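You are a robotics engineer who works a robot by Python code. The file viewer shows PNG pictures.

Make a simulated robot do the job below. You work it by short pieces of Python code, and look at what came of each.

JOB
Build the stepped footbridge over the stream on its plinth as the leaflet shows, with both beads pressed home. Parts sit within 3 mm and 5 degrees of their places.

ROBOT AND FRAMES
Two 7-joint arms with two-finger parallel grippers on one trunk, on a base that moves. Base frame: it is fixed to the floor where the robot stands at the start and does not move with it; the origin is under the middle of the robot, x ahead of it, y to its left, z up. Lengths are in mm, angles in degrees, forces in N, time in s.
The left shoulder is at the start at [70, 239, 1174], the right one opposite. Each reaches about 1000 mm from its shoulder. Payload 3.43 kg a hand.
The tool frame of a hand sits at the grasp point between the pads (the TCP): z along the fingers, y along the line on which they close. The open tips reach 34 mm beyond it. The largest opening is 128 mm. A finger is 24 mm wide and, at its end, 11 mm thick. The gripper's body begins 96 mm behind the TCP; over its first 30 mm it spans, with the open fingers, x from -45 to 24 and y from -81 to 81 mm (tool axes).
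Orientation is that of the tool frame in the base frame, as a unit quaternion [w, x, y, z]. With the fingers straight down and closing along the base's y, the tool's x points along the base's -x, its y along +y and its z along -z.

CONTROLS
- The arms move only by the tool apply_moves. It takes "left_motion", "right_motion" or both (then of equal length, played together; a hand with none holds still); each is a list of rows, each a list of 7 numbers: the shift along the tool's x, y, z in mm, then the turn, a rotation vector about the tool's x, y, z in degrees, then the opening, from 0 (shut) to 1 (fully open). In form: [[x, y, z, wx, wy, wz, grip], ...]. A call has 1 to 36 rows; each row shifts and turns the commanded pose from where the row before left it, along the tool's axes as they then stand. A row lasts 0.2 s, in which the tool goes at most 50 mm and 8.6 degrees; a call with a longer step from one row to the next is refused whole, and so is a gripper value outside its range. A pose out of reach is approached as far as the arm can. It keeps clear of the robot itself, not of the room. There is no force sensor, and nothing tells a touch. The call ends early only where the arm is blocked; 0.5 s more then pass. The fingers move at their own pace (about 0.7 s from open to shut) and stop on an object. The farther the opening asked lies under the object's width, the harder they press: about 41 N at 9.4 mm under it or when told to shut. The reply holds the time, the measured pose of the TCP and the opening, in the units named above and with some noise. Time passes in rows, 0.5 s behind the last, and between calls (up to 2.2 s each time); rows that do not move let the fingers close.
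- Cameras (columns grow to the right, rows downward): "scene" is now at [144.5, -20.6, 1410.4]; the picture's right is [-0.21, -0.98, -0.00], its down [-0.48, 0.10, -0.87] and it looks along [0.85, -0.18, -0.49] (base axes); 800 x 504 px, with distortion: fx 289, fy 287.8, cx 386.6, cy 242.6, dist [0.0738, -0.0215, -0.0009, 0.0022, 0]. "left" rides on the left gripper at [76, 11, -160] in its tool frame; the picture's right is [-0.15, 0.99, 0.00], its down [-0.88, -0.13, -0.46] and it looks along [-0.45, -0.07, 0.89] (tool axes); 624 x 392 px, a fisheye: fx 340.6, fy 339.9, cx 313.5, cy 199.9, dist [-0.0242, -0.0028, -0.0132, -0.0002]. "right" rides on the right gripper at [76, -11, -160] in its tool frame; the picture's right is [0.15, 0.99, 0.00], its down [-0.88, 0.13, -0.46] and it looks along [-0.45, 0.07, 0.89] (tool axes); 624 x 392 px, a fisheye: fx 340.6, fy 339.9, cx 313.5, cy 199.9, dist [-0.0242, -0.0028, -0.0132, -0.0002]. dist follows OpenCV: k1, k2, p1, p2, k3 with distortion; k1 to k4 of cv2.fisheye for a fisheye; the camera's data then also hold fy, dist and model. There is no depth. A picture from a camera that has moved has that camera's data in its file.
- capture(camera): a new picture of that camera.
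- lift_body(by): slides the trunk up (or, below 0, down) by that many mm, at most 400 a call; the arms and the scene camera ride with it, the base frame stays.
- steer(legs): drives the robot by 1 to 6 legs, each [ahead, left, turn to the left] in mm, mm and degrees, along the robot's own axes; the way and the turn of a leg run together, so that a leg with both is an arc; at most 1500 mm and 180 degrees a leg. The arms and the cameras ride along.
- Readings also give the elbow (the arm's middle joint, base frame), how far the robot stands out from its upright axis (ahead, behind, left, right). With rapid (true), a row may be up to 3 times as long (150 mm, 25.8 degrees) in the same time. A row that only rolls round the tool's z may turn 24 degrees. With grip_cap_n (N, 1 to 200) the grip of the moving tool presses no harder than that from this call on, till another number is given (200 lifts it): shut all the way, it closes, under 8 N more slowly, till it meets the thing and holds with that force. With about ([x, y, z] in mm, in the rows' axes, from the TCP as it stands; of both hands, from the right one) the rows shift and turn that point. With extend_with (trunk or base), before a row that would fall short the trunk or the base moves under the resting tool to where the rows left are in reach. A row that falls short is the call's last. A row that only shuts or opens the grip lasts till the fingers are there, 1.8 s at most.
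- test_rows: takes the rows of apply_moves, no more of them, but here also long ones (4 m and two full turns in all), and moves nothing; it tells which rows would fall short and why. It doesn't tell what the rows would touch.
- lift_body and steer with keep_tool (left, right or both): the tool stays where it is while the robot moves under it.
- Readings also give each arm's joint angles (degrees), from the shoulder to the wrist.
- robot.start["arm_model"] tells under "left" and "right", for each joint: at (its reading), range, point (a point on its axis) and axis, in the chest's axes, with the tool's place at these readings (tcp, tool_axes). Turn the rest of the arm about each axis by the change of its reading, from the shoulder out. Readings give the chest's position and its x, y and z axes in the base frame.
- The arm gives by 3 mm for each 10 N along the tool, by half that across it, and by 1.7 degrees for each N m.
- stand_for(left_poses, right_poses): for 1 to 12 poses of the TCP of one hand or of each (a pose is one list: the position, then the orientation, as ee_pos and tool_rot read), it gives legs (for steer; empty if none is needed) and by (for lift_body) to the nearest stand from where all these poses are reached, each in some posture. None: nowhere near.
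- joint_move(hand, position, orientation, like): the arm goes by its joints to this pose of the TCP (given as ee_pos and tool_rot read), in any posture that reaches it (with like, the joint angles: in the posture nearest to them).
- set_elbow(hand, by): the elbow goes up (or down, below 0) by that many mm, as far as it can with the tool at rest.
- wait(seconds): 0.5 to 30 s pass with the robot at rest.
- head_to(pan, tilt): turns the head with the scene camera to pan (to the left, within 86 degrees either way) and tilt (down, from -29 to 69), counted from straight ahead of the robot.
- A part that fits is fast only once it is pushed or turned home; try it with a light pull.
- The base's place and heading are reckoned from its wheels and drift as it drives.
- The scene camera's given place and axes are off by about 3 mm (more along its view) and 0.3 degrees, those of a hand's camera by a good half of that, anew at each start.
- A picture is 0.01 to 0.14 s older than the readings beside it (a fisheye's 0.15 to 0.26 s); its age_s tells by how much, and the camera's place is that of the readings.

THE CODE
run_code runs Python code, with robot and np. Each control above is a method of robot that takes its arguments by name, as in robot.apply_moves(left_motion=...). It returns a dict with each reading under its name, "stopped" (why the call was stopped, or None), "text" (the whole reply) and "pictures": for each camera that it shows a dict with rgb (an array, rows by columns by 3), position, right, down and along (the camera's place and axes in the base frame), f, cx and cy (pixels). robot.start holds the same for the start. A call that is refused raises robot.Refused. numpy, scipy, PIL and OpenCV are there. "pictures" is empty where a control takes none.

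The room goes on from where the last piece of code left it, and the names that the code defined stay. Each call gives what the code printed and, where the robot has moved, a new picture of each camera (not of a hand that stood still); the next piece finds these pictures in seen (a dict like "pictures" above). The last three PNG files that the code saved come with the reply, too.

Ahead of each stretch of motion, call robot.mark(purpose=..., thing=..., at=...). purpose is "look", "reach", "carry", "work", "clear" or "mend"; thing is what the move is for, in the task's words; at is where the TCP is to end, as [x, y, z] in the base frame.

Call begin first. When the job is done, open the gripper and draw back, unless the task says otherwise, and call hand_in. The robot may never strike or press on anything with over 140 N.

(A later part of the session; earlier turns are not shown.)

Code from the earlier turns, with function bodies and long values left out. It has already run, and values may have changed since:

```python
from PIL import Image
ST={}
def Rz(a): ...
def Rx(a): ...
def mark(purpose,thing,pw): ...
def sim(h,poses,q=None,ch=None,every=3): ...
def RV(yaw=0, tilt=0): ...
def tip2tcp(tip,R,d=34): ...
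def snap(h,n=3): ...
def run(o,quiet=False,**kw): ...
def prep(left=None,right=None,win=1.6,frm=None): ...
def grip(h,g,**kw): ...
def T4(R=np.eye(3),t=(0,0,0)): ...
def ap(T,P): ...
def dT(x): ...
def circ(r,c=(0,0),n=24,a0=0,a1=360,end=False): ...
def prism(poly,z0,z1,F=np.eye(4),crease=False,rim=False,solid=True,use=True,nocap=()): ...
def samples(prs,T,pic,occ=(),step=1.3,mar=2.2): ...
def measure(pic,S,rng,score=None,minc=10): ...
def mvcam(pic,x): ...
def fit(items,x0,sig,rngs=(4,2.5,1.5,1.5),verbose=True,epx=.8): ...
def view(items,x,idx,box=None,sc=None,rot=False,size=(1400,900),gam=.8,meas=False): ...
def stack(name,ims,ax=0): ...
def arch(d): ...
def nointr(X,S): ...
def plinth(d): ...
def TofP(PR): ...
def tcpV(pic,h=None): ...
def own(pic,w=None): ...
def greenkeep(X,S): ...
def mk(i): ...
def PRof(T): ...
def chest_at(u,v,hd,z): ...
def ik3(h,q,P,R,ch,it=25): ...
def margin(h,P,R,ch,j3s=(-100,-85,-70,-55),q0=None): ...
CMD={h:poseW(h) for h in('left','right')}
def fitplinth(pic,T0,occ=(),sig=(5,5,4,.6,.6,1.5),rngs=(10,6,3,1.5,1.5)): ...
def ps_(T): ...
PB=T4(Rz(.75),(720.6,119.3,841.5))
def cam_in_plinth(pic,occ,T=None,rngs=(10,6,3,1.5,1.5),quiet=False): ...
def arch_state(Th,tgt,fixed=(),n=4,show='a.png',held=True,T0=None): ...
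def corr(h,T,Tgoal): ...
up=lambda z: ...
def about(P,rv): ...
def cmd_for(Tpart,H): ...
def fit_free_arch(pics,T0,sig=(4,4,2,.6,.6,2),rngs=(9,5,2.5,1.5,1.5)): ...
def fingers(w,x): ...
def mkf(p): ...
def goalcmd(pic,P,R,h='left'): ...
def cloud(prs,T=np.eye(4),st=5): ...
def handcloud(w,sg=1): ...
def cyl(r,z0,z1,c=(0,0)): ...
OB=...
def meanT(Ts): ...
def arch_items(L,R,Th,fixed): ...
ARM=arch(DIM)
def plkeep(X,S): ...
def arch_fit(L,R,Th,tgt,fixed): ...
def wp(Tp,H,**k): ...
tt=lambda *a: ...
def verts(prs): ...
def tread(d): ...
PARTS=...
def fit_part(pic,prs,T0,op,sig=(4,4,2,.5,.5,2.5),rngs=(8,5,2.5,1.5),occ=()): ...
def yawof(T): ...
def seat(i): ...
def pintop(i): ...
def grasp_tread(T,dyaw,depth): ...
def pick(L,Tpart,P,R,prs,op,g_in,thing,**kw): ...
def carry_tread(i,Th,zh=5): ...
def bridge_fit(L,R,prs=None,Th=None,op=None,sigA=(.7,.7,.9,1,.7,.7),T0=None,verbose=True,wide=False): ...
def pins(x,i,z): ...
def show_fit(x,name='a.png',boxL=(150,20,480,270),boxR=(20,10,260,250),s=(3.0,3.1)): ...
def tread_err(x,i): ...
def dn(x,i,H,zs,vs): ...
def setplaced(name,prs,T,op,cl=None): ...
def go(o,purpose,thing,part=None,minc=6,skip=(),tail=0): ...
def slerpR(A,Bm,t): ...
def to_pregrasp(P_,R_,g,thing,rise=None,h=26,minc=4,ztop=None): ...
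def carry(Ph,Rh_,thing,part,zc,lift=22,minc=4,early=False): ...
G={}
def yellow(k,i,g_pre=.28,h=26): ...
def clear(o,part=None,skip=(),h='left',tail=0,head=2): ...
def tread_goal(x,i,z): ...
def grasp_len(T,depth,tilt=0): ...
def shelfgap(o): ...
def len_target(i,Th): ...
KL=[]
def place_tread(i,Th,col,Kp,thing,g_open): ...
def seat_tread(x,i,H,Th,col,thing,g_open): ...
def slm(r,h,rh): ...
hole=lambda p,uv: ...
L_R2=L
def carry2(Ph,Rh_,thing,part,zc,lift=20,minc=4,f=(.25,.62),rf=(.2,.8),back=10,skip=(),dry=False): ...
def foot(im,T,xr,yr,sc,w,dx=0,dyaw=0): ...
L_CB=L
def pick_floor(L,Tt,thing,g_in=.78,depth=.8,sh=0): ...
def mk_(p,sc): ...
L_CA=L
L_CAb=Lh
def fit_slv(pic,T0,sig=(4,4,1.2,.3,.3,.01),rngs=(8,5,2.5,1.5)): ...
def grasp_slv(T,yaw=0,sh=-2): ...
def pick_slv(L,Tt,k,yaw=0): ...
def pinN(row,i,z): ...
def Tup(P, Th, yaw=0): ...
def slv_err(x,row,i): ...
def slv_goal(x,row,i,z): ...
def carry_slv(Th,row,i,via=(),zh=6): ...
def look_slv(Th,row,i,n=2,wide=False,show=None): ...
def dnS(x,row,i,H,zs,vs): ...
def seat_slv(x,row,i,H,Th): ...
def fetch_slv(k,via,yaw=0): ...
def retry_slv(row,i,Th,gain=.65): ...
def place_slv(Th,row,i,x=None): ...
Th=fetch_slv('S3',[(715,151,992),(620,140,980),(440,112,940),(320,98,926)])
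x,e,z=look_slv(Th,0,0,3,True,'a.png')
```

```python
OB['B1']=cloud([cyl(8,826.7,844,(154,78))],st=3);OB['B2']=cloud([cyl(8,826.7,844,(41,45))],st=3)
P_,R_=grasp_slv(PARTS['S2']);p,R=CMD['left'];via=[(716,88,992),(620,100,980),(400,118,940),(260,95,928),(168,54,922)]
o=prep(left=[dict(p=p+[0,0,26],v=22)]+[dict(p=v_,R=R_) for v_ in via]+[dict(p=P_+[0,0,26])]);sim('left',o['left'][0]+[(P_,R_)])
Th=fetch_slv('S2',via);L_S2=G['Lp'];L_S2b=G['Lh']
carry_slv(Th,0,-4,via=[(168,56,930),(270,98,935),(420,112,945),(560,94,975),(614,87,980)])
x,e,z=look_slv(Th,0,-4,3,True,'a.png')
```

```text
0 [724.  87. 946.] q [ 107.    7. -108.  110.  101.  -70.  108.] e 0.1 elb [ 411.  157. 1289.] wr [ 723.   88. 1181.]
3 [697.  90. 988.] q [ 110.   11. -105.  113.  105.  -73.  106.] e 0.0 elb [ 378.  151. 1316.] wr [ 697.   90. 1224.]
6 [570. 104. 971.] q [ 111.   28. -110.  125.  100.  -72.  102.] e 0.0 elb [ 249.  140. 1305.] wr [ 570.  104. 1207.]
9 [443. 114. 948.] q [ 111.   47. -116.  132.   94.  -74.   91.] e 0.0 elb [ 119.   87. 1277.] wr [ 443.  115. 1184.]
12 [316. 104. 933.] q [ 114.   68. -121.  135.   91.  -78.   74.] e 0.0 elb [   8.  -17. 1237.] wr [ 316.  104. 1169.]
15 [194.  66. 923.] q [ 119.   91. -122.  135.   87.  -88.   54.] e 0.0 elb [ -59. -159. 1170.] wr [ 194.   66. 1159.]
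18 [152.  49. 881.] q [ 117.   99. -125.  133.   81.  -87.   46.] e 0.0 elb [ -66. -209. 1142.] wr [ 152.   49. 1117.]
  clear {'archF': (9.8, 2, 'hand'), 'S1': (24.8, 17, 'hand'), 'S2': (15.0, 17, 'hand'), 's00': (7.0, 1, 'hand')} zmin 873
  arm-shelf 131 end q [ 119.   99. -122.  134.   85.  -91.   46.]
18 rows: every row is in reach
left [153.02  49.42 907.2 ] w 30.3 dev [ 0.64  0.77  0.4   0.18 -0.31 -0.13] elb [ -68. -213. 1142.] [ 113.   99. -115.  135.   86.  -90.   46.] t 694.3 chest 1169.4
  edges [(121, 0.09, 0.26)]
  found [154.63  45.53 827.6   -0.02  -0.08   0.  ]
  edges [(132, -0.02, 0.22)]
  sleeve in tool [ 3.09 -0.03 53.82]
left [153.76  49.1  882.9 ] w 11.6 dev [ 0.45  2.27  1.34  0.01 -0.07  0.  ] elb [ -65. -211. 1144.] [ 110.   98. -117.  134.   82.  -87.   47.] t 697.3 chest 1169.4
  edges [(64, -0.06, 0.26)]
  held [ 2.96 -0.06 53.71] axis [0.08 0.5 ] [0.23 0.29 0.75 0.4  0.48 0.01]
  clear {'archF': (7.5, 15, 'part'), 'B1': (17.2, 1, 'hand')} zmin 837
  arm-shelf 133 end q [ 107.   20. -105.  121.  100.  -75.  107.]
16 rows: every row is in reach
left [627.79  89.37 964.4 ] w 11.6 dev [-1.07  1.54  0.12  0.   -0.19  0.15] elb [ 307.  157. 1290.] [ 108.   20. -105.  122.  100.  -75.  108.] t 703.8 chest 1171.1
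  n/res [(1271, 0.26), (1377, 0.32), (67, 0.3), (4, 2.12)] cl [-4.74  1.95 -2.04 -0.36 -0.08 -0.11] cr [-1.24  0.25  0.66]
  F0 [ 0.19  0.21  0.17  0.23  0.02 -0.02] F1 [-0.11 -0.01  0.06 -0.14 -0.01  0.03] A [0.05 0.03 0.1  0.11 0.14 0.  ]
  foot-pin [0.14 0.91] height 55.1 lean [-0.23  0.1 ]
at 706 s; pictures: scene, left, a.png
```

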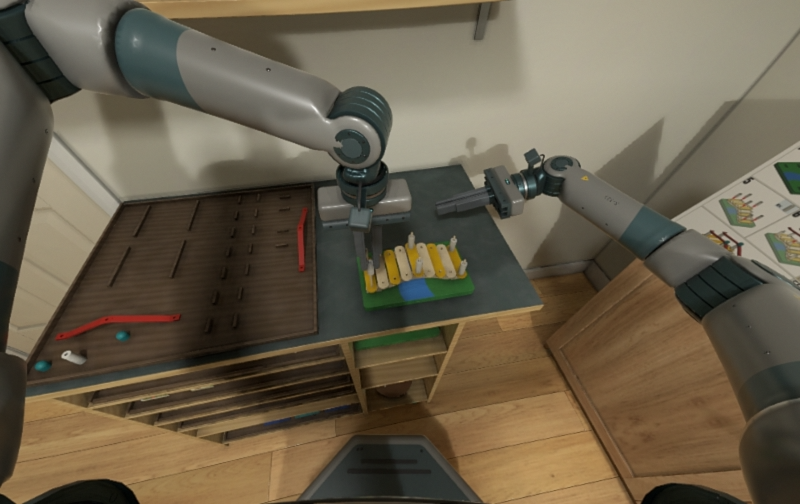

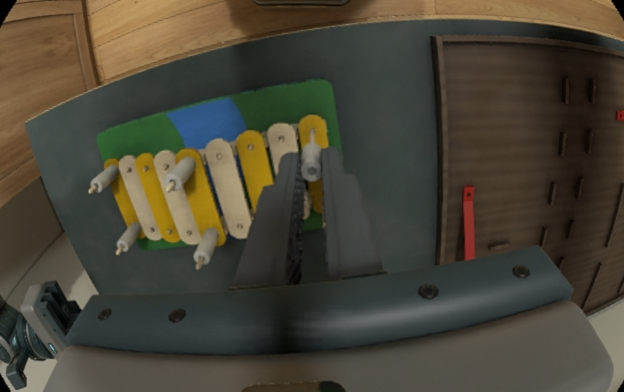

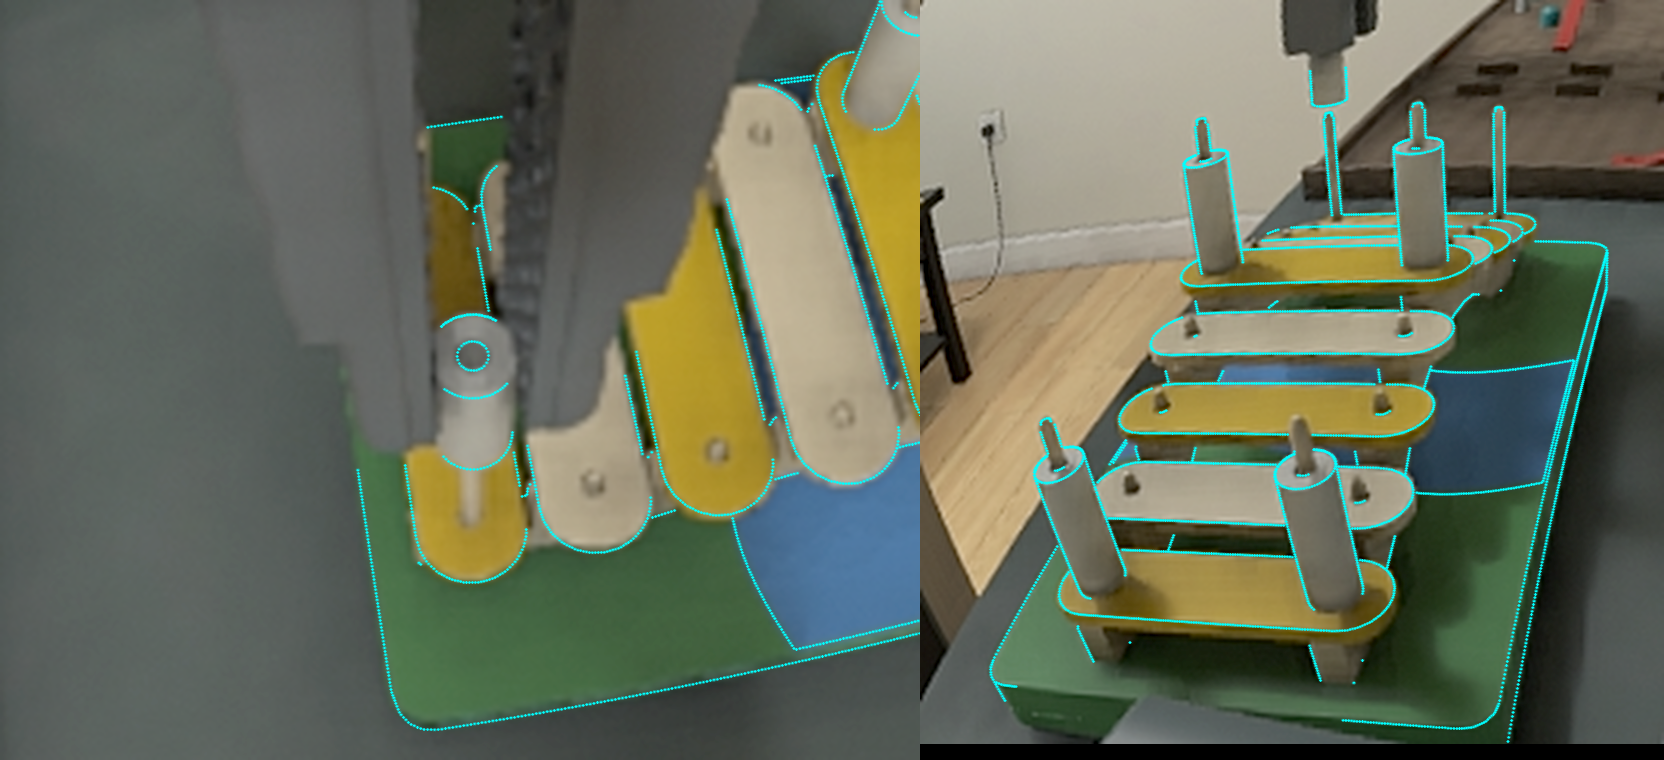

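```python
place_slv(Th,0,-4,x)
Th=fetch_slv('S1',[(620,88,960),(540,100,958),(390,118,938),(240,92,928),(114,52,922)]);L_S1=G['Lp'];L_S1b=G['Lh']
carry_slv(Th,1,-4,via=[(114,54,930),(230,104,937),(420,134,948),(560,147,975),(614,150,980)])
x,e,z=look_slv(Th,1,-4,3,True,'a.png')
```

```text
foot-pin [0.14 0.91] height 55.1 lean [-0.23  0.1 ]
left [629.25  87.34 953.7 ] w 11.6 dev [ 0.39  0.13  0.31 -0.15 -0.4   0.13] elb [ 313.  159. 1282.] [ 107.   20. -106.  123.   98.  -74.  109.] t 708.0 chest 1171.1
  n/res [(1266, 0.29), (1362, 0.31), (67, 0.31), (7, 2.1)] cl [-4.15  2.44 -3.47 -0.39 -0.32 -0.14] cr [-1.22  0.15  0.65]
  F0 [ 0.2   0.17  0.16  0.15  0.01 -0.05] F1 [ 0.04  0.    0.05 -0.04 -0.    0.  ] A [0.07 0.01 0.01 0.03 0.11 0.  ]
  foot-pin [-0.24  0.21] height 43.8 lean [-0.27  0.26]
left [629.48  87.87 915.  ] w 11.6 dev [ 0.33  1.    1.63 -0.21  0.21  0.08] elb [ 320.  163. 1256.] [ 103.   19. -108.  122.   93.  -73.  111.] t 713.3 chest 1171.1
  n/res [(1210, 0.28), (1370, 0.31), (48, 0.51), (9, 0.93)] cl [-3.54  2.55 -2.54 -0.58 -0.18 -0.29] cr [-1.08  0.11  0.93]
  F0 [ 0.14  0.13  0.15  0.08  0.01 -0.08] F1 [ 0.1   0.01  0.06  0.05 -0.   -0.03] A [-0.08  0.1  -0.01  0.43  0.09  0.  ]
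  foot-pin [-0.45 -0.93] height 4.9 lean [0.21 0.04]
left [628.85  86.48 914.5 ] w 25.7 dev [-0.31 -0.39  1.13  0.37 -0.   -0.01] elb [ 320.  165. 1258.] [ 103.   19. -108.  123.   92.  -73.  111.] t 715.1 chest 1171.0
  foot-pin [-0.24 -0.21] height 4.1 lean [-0.36 -0.2 ]
  clear {'archF': (9.4, 1, 'hand'), 'S1': (15.0, 16, 'hand'), 't-2': (23.3, 1, 'hand'), 's0-4': (6.6, 1, 'hand')} zmin 873
  arm-shelf 124 end q [ 115.  104. -115.  128.   85.  -93.   35.]
17 rows: every row is in reach
left [ 97.23  48.41 906.1 ] w 30.8 dev [-0.17  1.33 -0.7  -0.09  0.08 -0.13] elb [ -68. -248. 1126.] [ 115.  105. -114.  129.   85.  -94.   35.] t 723.3 chest 1169.9
  edges [(125, 0.03, 0.21)]
  found [ 98.54  45.   827.33   0.02  -0.09  -0.  ]
  edges [(131, -0.0, 0.21)]
  sleeve in tool [ 1.96 -0.14 54.41]
left [ 95.94  45.73 882.6 ] w 11.6 dev [-1.28 -0.85  0.39  0.03 -0.29 -0.26] elb [ -68. -251. 1125.] [ 113.  105. -117.  128.   82.  -89.   34.] t 726.3 chest 1169.9
  edges [(60, 0.03, 0.19)]
  held [ 1.79  0.14 54.26] axis [-0.26  0.02] [0.21 0.29 0.75 0.4  0.46 0.01]
  clear {'archB': (7.7, 17, 'part')} zmin 841
  arm-shelf 132 end q [ 107.   21. -107.  112.  101.  -75.   97.]
18 rows: every row is in reach
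left [625.38 150.03 965.9 ] w 11.6 dev [-2.45  0.08  0.79 -0.    0.17  0.03] elb [ 297.  152. 1285.] [ 108.   22. -106.  114.  101.  -75.   98.] t 733.1 chest 1169.4
  n/res [(2076, 0.24), (1427, 0.3), (63, 0.27), (29, 0.37)] cl [-3.99  0.46 -2.64 -0.16  0.04 -0.12] cr [-0.87  0.05  0.97]
  F0 [ 0.06  0.08  0.15  0.04  0.   -0.14] F1 [ 0.06  0.    0.04 -0.25 -0.01  0.04] A [ 0.   -0.21  0.68 -0.    0.16 -0.  ]
  foot-pin [-1.12 -1.47] height 56.6 lean [ 0.2  -0.03]
at 735 s; pictures: scene, left, b.png, a.png
```

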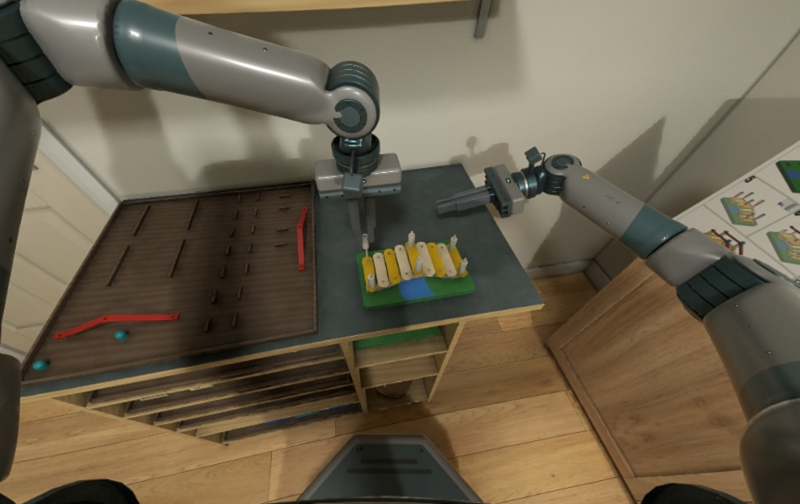

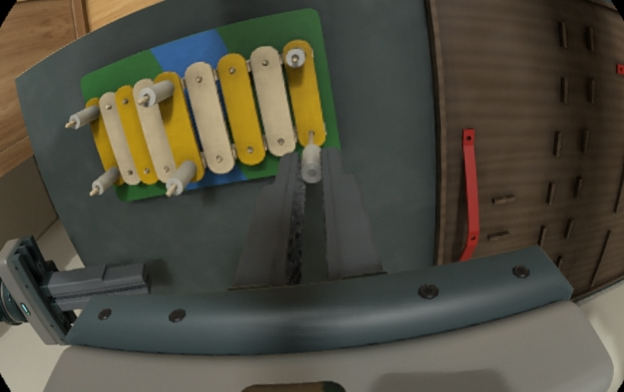

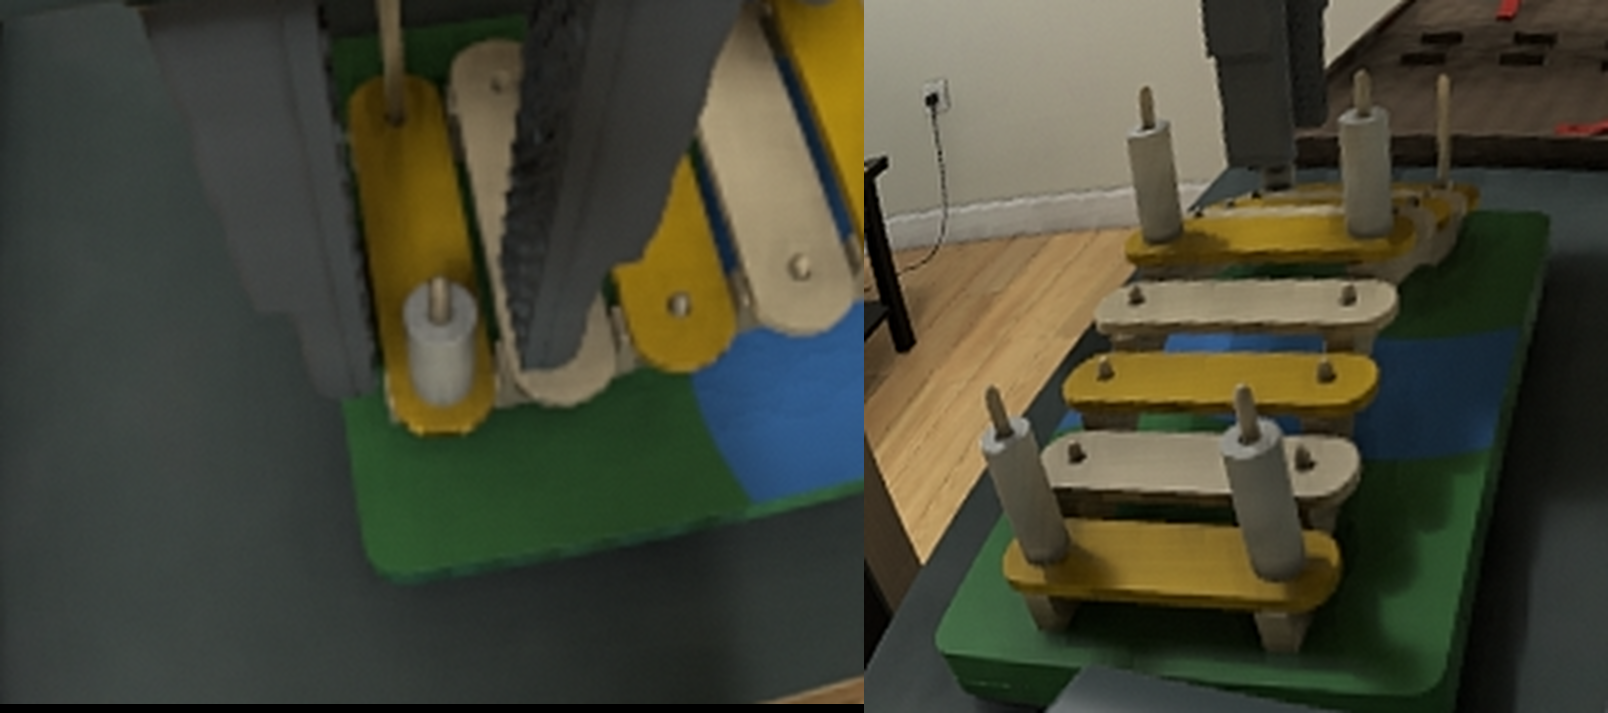

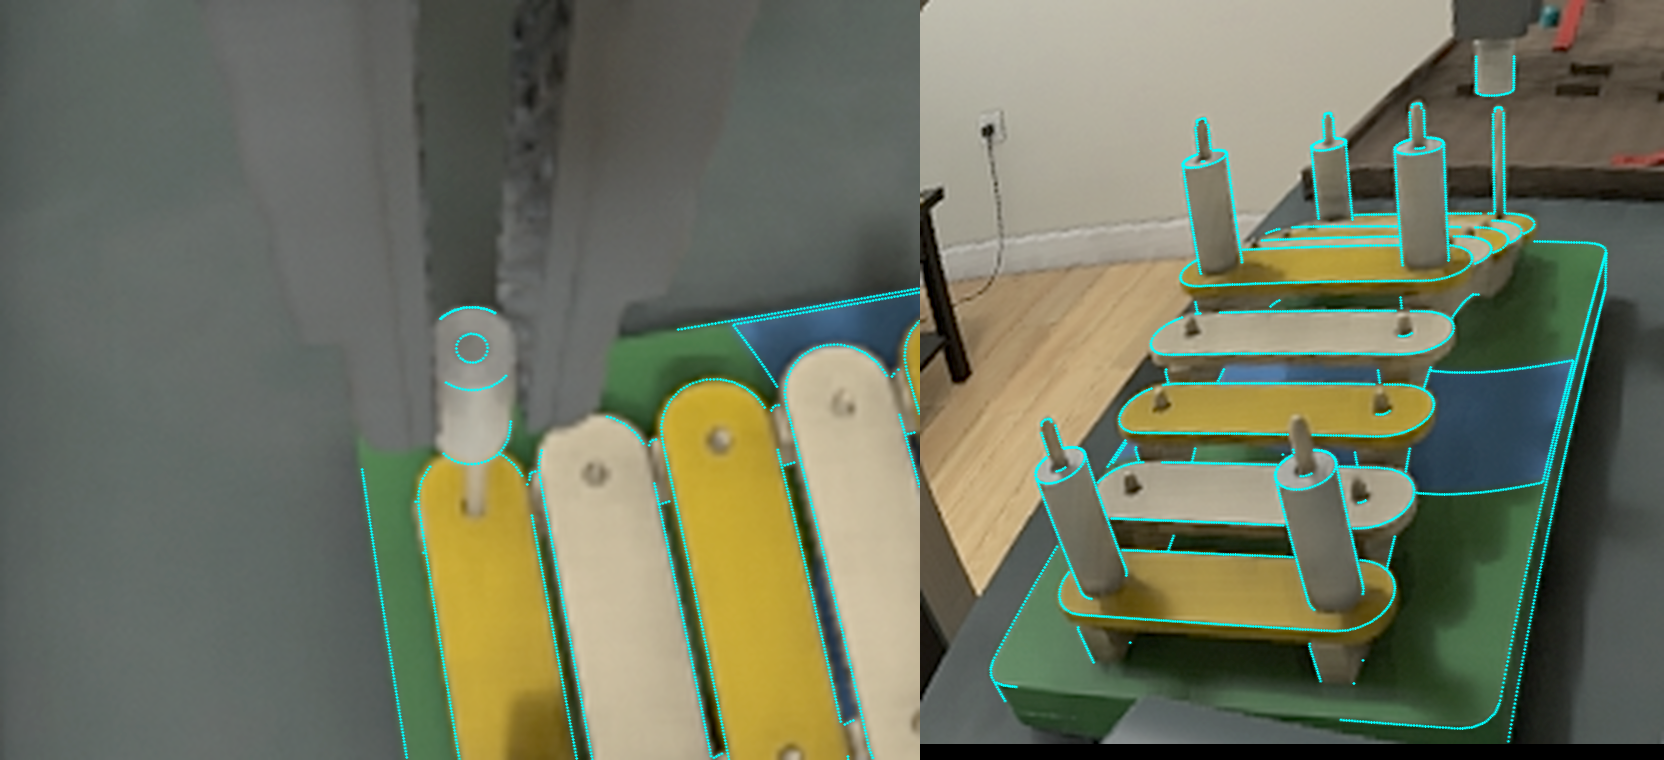

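```python
L_r2b=G['L'];place_slv(Th,1,-4,x)
```

```text
foot-pin [-1.12 -1.47] height 56.6 lean [ 0.2  -0.03]
left [627.92 152.26 953.7 ] w 11.6 dev [-0.45  1.48  0.24 -0.01  0.3   0.09] elb [ 299.  155. 1279.] [ 107.   22. -107.  113.  100.  -75.   98.] t 737.1 chest 1169.4
  n/res [(2132, 0.23), (1416, 0.32), (62, 0.27), (28, 0.27)] cl [-3.91  1.76 -2.29 -0.28 -0.11 -0.09] cr [-0.8   0.    0.93]
  F0 [ 0.04  0.1   0.14  0.04  0.01 -0.14] F1 [ 0.02 -0.05  0.02 -0.11 -0.    0.06] A [ 0.03 -0.15  0.7   0.05  0.06 -0.  ]
  foot-pin [0.1  0.12] height 44.0 lean [ 0.12 -0.09]
left [627.58 152.62 914.5 ] w 11.6 dev [-0.87  1.67  1.35  0.03  0.37  0.08] elb [ 301.  162. 1254.] [ 103.   21. -109.  113.   95.  -73.   99.] t 742.3 chest 1169.4
  n/res [(2260, 0.22), (1367, 0.3), (19, 0.43), (7, 0.74)] cl [-5.14  0.71 -1.77 -0.1   0.01 -0.14] cr [-0.72  0.    0.95]
  F0 [ 0.03  0.08  0.14  0.07  0.02 -0.17] F1 [ 0.05 -0.03  0.02 -0.21 -0.    0.07] A [ 0.01 -0.07  0.14  0.    0.02 -0.  ]
  foot-pin [-0.33  0.1 ] height 4.0 lean [ 0.09 -0.06]
left [627.43 151.39 914.2 ] w 25.4 dev [-1.02  0.44  1.05 -0.02 -0.04  0.15] elb [ 301.  164. 1248.] [ 103.   22. -109.  114.   95.  -72.   99.] t 744.1 chest 1169.4
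  foot-pin [-0.31  0.21] height 4.2 lean [-0.12 -0.01]
at 745 s; pictures: scene, left, b.png
```

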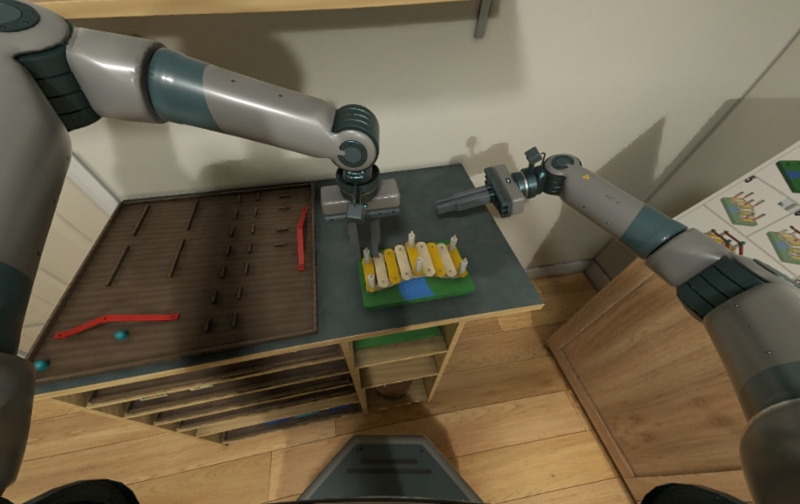

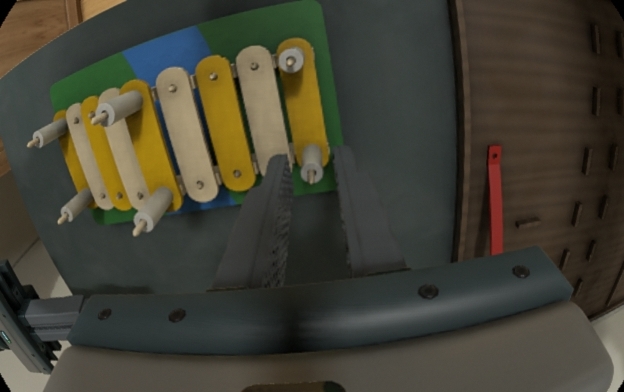

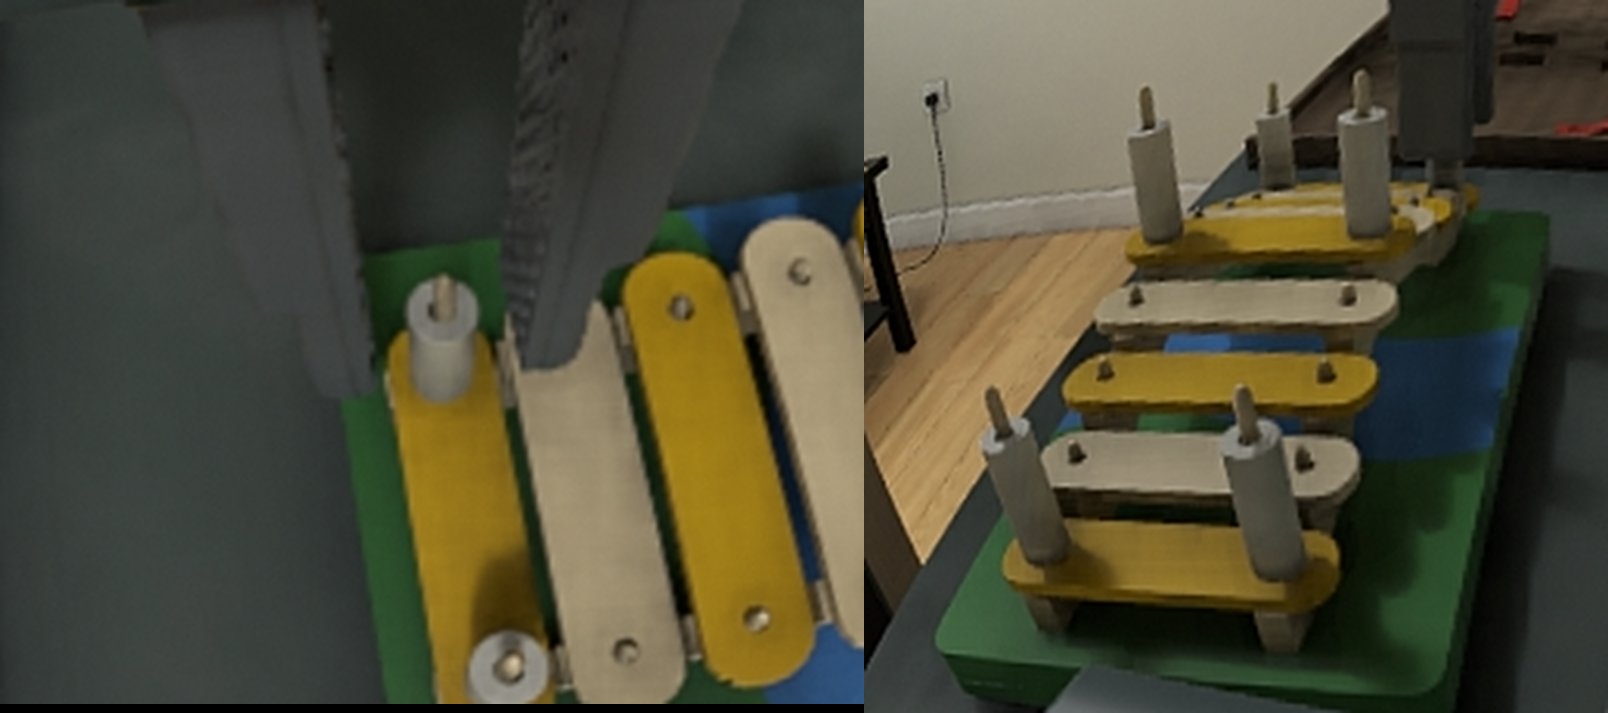

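```python
FR=T4(Rx(90))
def rlm(Lh,a,b,w,t,h,rh,hx=96):
    top=[(-Lh,t),(-a,t),(-b,h+t),(b,h+t),(a,t),(Lh,t)];bot=[(x_,z_-t) for x_,z_ in top]
    poly=np.array(bot+top[::-1],float)
    return [prism(poly,-w/2,w/2,F=FR)]+[prism(circ(rh,(c,0),12),z0,z0+t,rim=True,solid=False) for c,z0 in((-hx,0),(0,h),(hx,0))]
opR=dict(score=(1,-.7,-.7),minc=6)
print((FR@np.array([0,1,0,0])),ARM[0]['F'])
x0=dict(sh=np.array([104.5,88,8,12,4,32,2.3,96.]),R1=np.zeros(6),R2=np.zeros(6));sg=dict(sh=[2,2,2,1,1,.5,.3,.5],R1=[4,4,1,.3,.2,2],R2=[4,4,1,.3,.2,2])
T1_=T4(Rz(.4),(139,101,826.8));T2_=T4(Rz(90),(480,275,826.8))
pics=[('R1',L_CA,T1_),('R1',L_CAb,T1_),('R1',L_S2,T1_),('R1',L_S1,T1_),('R1',L_CB,T1_),('R2',L_R2,T2_),('R2',L_r2b,T2_)]
its=[]
for j,(k,p_,T_) in enumerate(pics):
    x0['c%d'%j]=np.zeros(6);sg['c%d'%j]=[1.5,1.5,1.2,.2,.2,.2]
    its.append(lambda x,k=k,p_=p_,T_=T_,j=j:(mvcam(p_,x['c%d'%j]),rlm(*x['sh']),T_@dT(x[k]),[own(mvcam(p_,x['c%d'%j]))],opR))
x=fit(its,x0,sg,rngs=(9,6,4,2.5,1.5,1.5));print(x['sh'],x['sd']['sh'],ps_(T1_@dT(x['R1'])),ps_(T2_@dT(x['R2'])))
stack('a.png',[view(its,x,[1],box=(135,90,500,150),sc=4.5),view(its,x,[2],box=(135,190,500,275),sc=4.5),view(its,x,[5],box=(135,185,500,260),sc=4.5)],0)
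stack('b.png',[view(its,x,[4],box=(490,0,624,80),sc=7),view(its,x,[6],box=(440,115,500,270),sc=5)],1)
```

```text
[0. 0. 1. 0.] [[ 1.  0.  0.  0.]
 [ 0.  0. -1.  0.]
 [ 0.  1.  0.  0.]
 [ 0.  0.  0.  1.]]
  edges [(501, -0.01, 0.15), (595, -0.01, 0.15), (269, 0.06, 0.23), (240, -0.02, 0.18), (203, 0.04, 0.17), (306, -0.16, 0.37), (197, 0.03, 0.2)]
[105.19  88.42   8.65  11.98   2.92  32.07   2.15  95.92] [0.35 0.56 0.54 0.1  0.25 0.3  0.1  0.32] [138.98 101.13 827.56   0.13  -0.04   0.5 ] [480.33 276.7  826.72   0.12   0.03  88.59]
at 745 s; pictures: a.png, b.png
```

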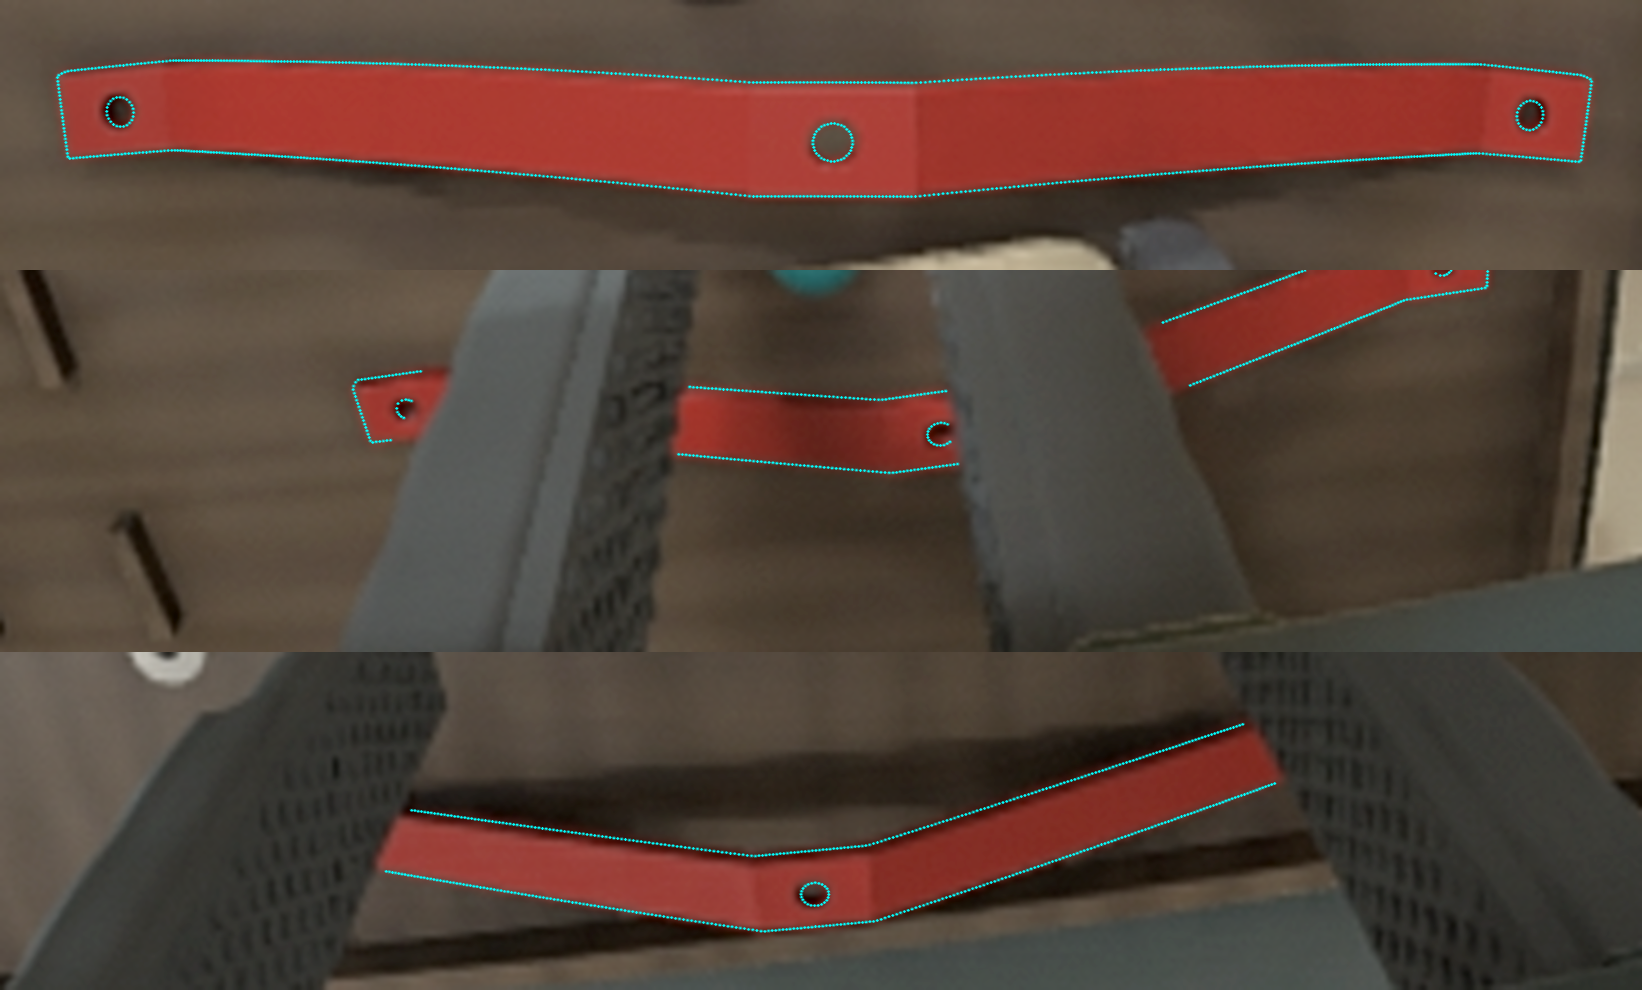

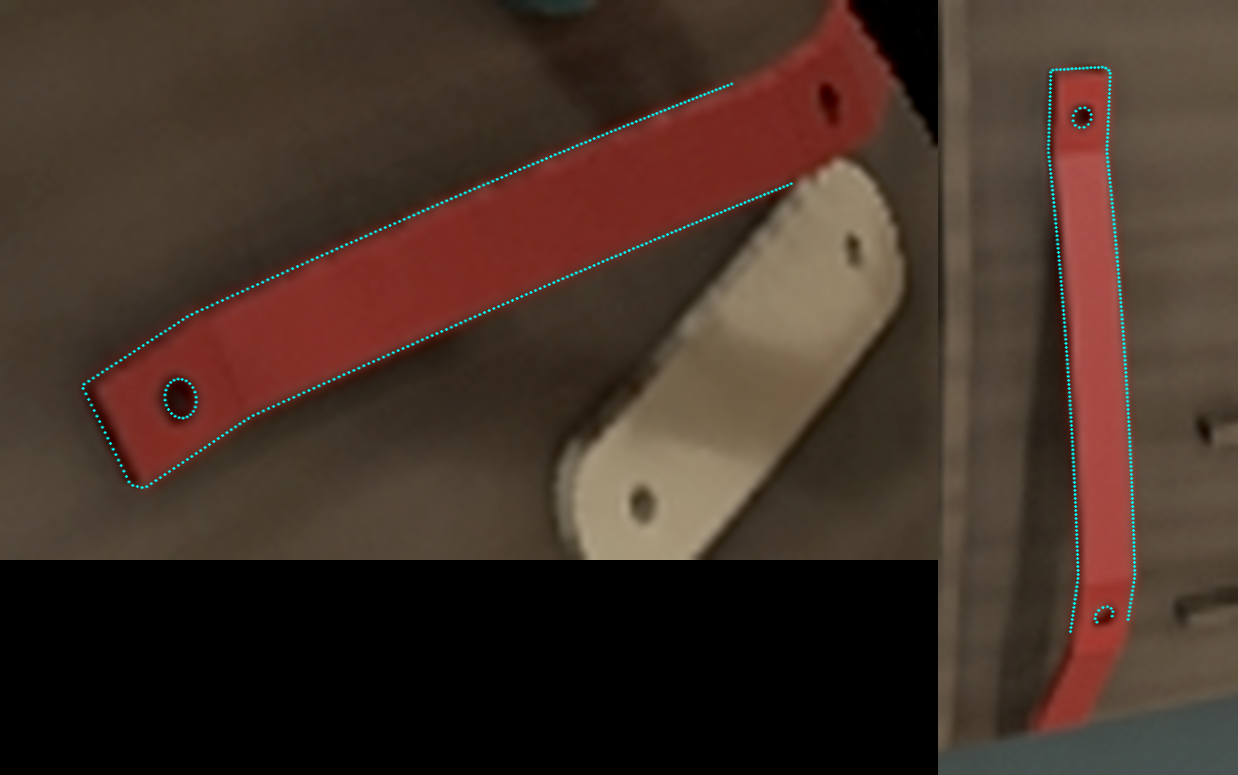

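```python
RLM=rlm(105,87.5,9,12,3.8,32,2.25);RLC=cloud(RLM[:1],st=3)
PARTS['R1']=T4(Rz(.5),(138.5,101.1,826.8));PARTS['R2']=T4(Rz(88.6),(480.3,276.5,826.8))
for k in('R1','R2'): OB[k]=ap(PARTS[k],RLC)
def grasp_rail(T):
    R=RV(yawof(T)-90,0);return tip2tcp(ap(T,[-23,0,17.5]),R),R
def fit_rail(pic,T0,sig=(4,4,1.2,.4,.3,2),rngs=(8,5,2.5,1.5)): return fit_part(pic,RLM,T0,opR,sig=sig,rngs=rngs)
thing='a red rail'
P_,R_=grasp_rail(PARTS['R2']);pre=P_+[0,0,30];p,R=CMD['left'];print(P_,R_[:,0])
w=[dict(p=p+[0,0,26],v=22),dict(p=(618,158,958),v=34),dict(p=(560,198,955)),dict(p=(492,246,932),R=R_,g=.22),dict(p=pre,v=18)]
o=prep(left=w,win=1.6);go(o,'reach',thing,minc=4)
L=snap('left',3);Tt,its,x=fit_rail(L,PARTS['R2']);print('  found',ps_(Tt),x['sd'])
Image.fromarray(view(its,x,[0],box=(230,0,400,300),sc=3,rot=True)).save('a.png')
```

```text
[479.74 253.51 878.3 ] [-0.02 -1.    0.  ]
  clear {'archB': (8.3, 1, 'hand'), 'R2': (14.5, 8, 'hand'), 't-2': (23.2, 1, 'hand'), 's1-4': (5.1, 1, 'hand')} zmin 874
  arm-shelf 104 end q [ 102.   39. -111.  105.   96.  -74.   72.]
9 rows: every row is in reach
left [479.6  254.95 908.4 ] w 28.0 dev [-0.13  1.44  0.1   0.17 -0.15  0.21] elb [ 175.  127. 1238.] [ 103.   39. -112.  106.   96.  -74.   73.] t 751.2 chest 1170.6
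  edges [(395, 0.2, 0.42)]
  found [482.01 276.52 827.51  -0.02   0.07  88.52] {'A': array([0.21, 0.14, 0.84, 0.27, 0.29, 0.09])}
at 752 s; pictures: scene, left, a.png
```

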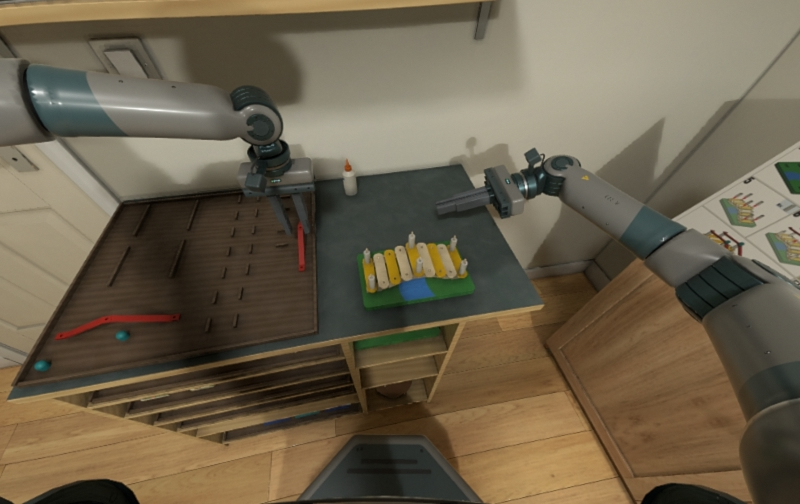

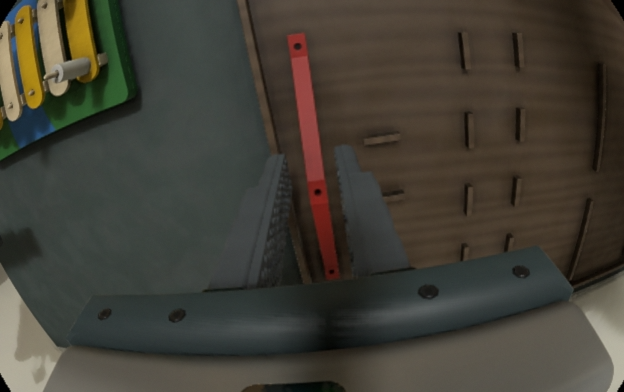

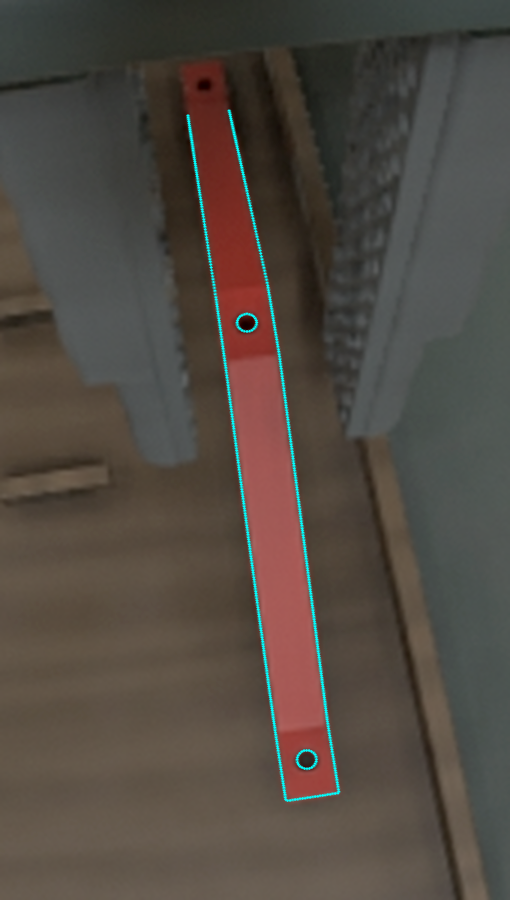

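```python
def pick_rail(L,Tt,k):
    P_,R_=grasp_rail(T4(Rz(yawof(Tt)),Tt[:3,3]));g=goalcmd(L,P_,R_);mark('reach',thing,g[0]);p=CMD['left'][0]
    run(prep(left=[dict(p=np.r_[g[0][:2],p[2]-(p[2]-g[0][2])*.35],R=g[1],v=11,g=.18),dict(p=g[0],v=9)],win=1),quiet=True)
    L1=snap('left',2);T1,its,x=fit_rail(L1,Tt,(2,2,1.2,.4,.3,.7),(5,2.5,1.5));Tr=np.linalg.inv(TofP(tcpV(L1)))@T1;print('  rail in tool',Tr[:3,3],np.degrees(Tr[1:3,0]))
    if np.abs(Tr[:3,3]-[-23,0,51.5]).max()>3.5: raise RuntimeError('not centred')
    grip('left',0);OB.pop(k,None)
    L2_=snap('left',3);Tr[1,3]=0;Tg,its,x=fit_rail(L2_,TofP(tcpV(L2_))@Tr,(.7,1,.8,1,.5,.6),(3,2,1.5))
    Th=np.linalg.inv(TofP(tcpV(L2_)))@Tg;print('  held',Th[:3,3],'yaw,pitch',np.degrees(Th[1:3,0]),'roll',np.degrees(Th[2,1]),x['sd']['A']);G.update(Th=Th,Lh=L2_,its=its,xh=x)
    if not 8<ST['left_width']<13.5: raise RuntimeError('grip odd')
    return Th
Th=pick_rail(L,Tt,'R2')
Image.fromarray(view(G['its'],G['xh'],[0],box=(250,0,380,300),sc=3,rot=True)).save('a.png')
```

```text
edges [(392, 0.25, 0.53)]
  rail in tool [-22.76   0.34  52.3 ] [-0.03  0.17]
left [479.98 254.39 879.9 ] w 10.7 dev [ 0.21  0.38  1.35  0.09 -0.19  0.27] elb [ 179.  132. 1221.] [ 100.   39. -112.  105.   93.  -72.   73.] t 755.4 chest 1170.6
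  edges [(258, 0.22, 0.4)]
  held [-22.73   0.31  52.06] yaw,pitch [0.19 0.31] roll -0.575971007036271 [0.17 0.33 0.65 0.63 0.45 0.19]
at 756 s; pictures: scene, left, a.png
```

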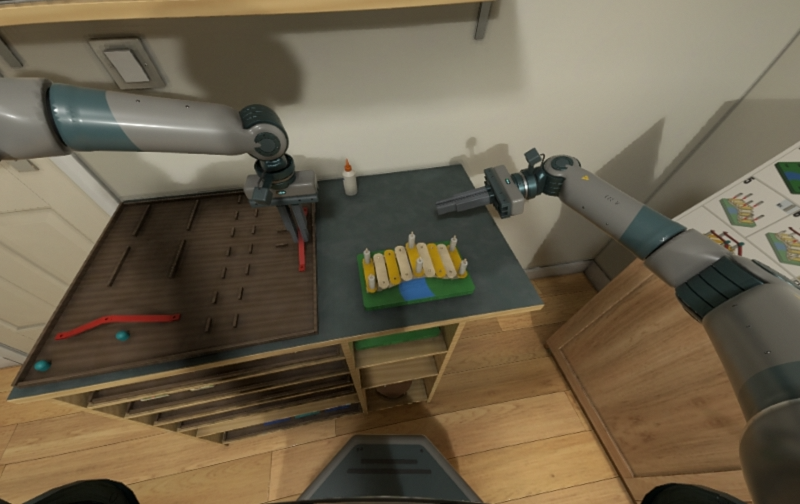

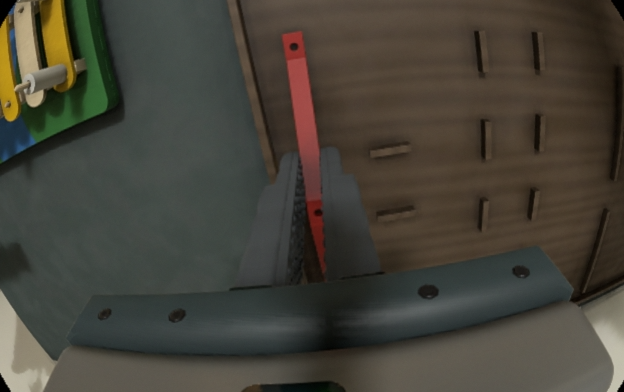

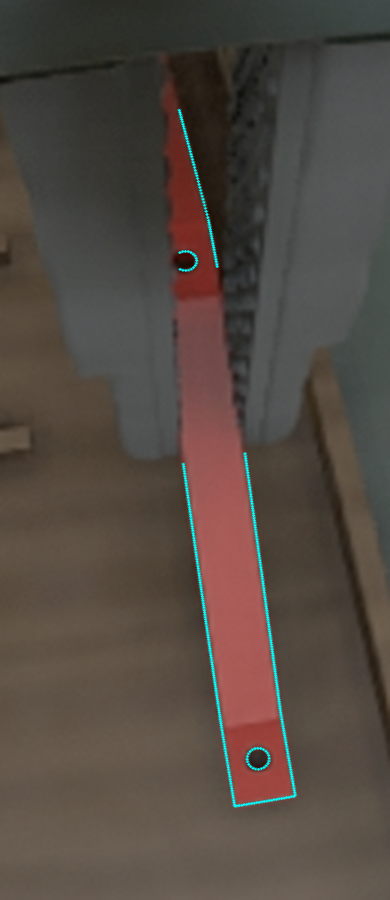

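```python
def rail_seat(row): return PB@tt(0,(-32,32)[row],50)
def rail_err(x,row):
    T=x['T'];hs=[ap(T,[96*s,0,32*(s==0)]) for s in(-1,0,1)];z=np.array([h[2]-PB[2,3]-50-32*(s==0) for h,s in zip(hs,(-1,0,1))])
    e=np.array([(h-pins(x,4*s,38+min(zz,12))[row])[:2] for h,zz,s in zip(hs,z,(-1,0,1))])
    print('  holes-pins',e.round(2).tolist(),'height over seat',z.round(2),'roll %.1f'%np.degrees(np.arcsin(T[2,1])));return e,z
def rail_goal(x,row,z):
    a,m,b=[pins(x,i,38+min(z,12))[row] for i in(-4,0,4)];d=b-a;c=(a+m+b)/3
    return T4(Rz(np.degrees(np.arctan2(d[1],d[0]))),np.r_[c[:2],PB[2,3]+50+z])
def look_rail(Th,row,n=2,wide=False,show=None):
    L,R=snap('left',n),snap('right',n);x=bridge_fit(L,R,RLM,Th,opR,sigA=(.6,.6,.9,1,.7,.5),wide=wide);e,z=rail_err(x,row);G.update(x=x,L=L,R=R)
    if show: show_fit(x,show,boxL=(170,0,450,290),boxR=(10,0,260,250),s=(2.9,3.3))
    return x,e,z
Ph,Rh_=cmd_for(up(19)@rail_seat(1),meanT(KL[-3:])@Th);p,R=CMD['left'];print(Ph)
w=[dict(p=p+[0,0,22],v=14),dict(p=(505,240,930),R=slerpR(R,Rh_,.15)),dict(p=(590,205,968),R=slerpR(R,Rh_,.75)),dict(p=(670,186,978),R=Rh_),dict(p=(Ph[0],Ph[1]+6,978),v=26),dict(p=Ph+[0,0,5],v=12),dict(p=Ph,v=6)]
o=prep(left=w,win=1.6);go(o,'carry',thing,ap(Th,RLC),5)
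x,e,z=look_rail(Th,1,3,True,'a.png')
```

```text
[699.47 150.99 964.69]
  clear {'archB': (8.2, 16, 'hand'), 's14': (21.0, 17, 'part'), 's10': (7.8, 17, 'hand'), 's1-4': (20.9, 17, 'part')} zmin 845
  arm-shelf 100 end q [ 103.   13. -101.  103.  100.  -79.    9.]
18 rows: every row is in reach
left [699.03 151.62 966.  ] w 10.7 dev [-0.44  0.63  1.31 -0.01 -0.31  0.12] elb [ 359.  162. 1264.] [ 104.   14. -101.  104.  101.  -78.    9.] t 764.0 chest 1169.2
  n/res [(1331, 0.23), (1282, 0.32), (258, 0.58), (185, 0.77)] cl [-2.74  1.12 -1.81 -0.16 -0.08 -0.12] cr [ 0.71  0.32 -0.77]
  F0 [-0.01  0.1   0.08  0.22  0.02 -0.13] F1 [ 0.03 -0.01  0.01 -0.1  -0.01  0.05] A [-0.02 -0.18  0.65 -0.73 -0.47 -0.17]
  holes-pins [[-0.61, -0.23], [-1.08, 0.13], [-0.63, -0.07]] height over seat [19.02 20.39 21.78] roll -0.7
at 766 s; pictures: scene, left, a.png
```

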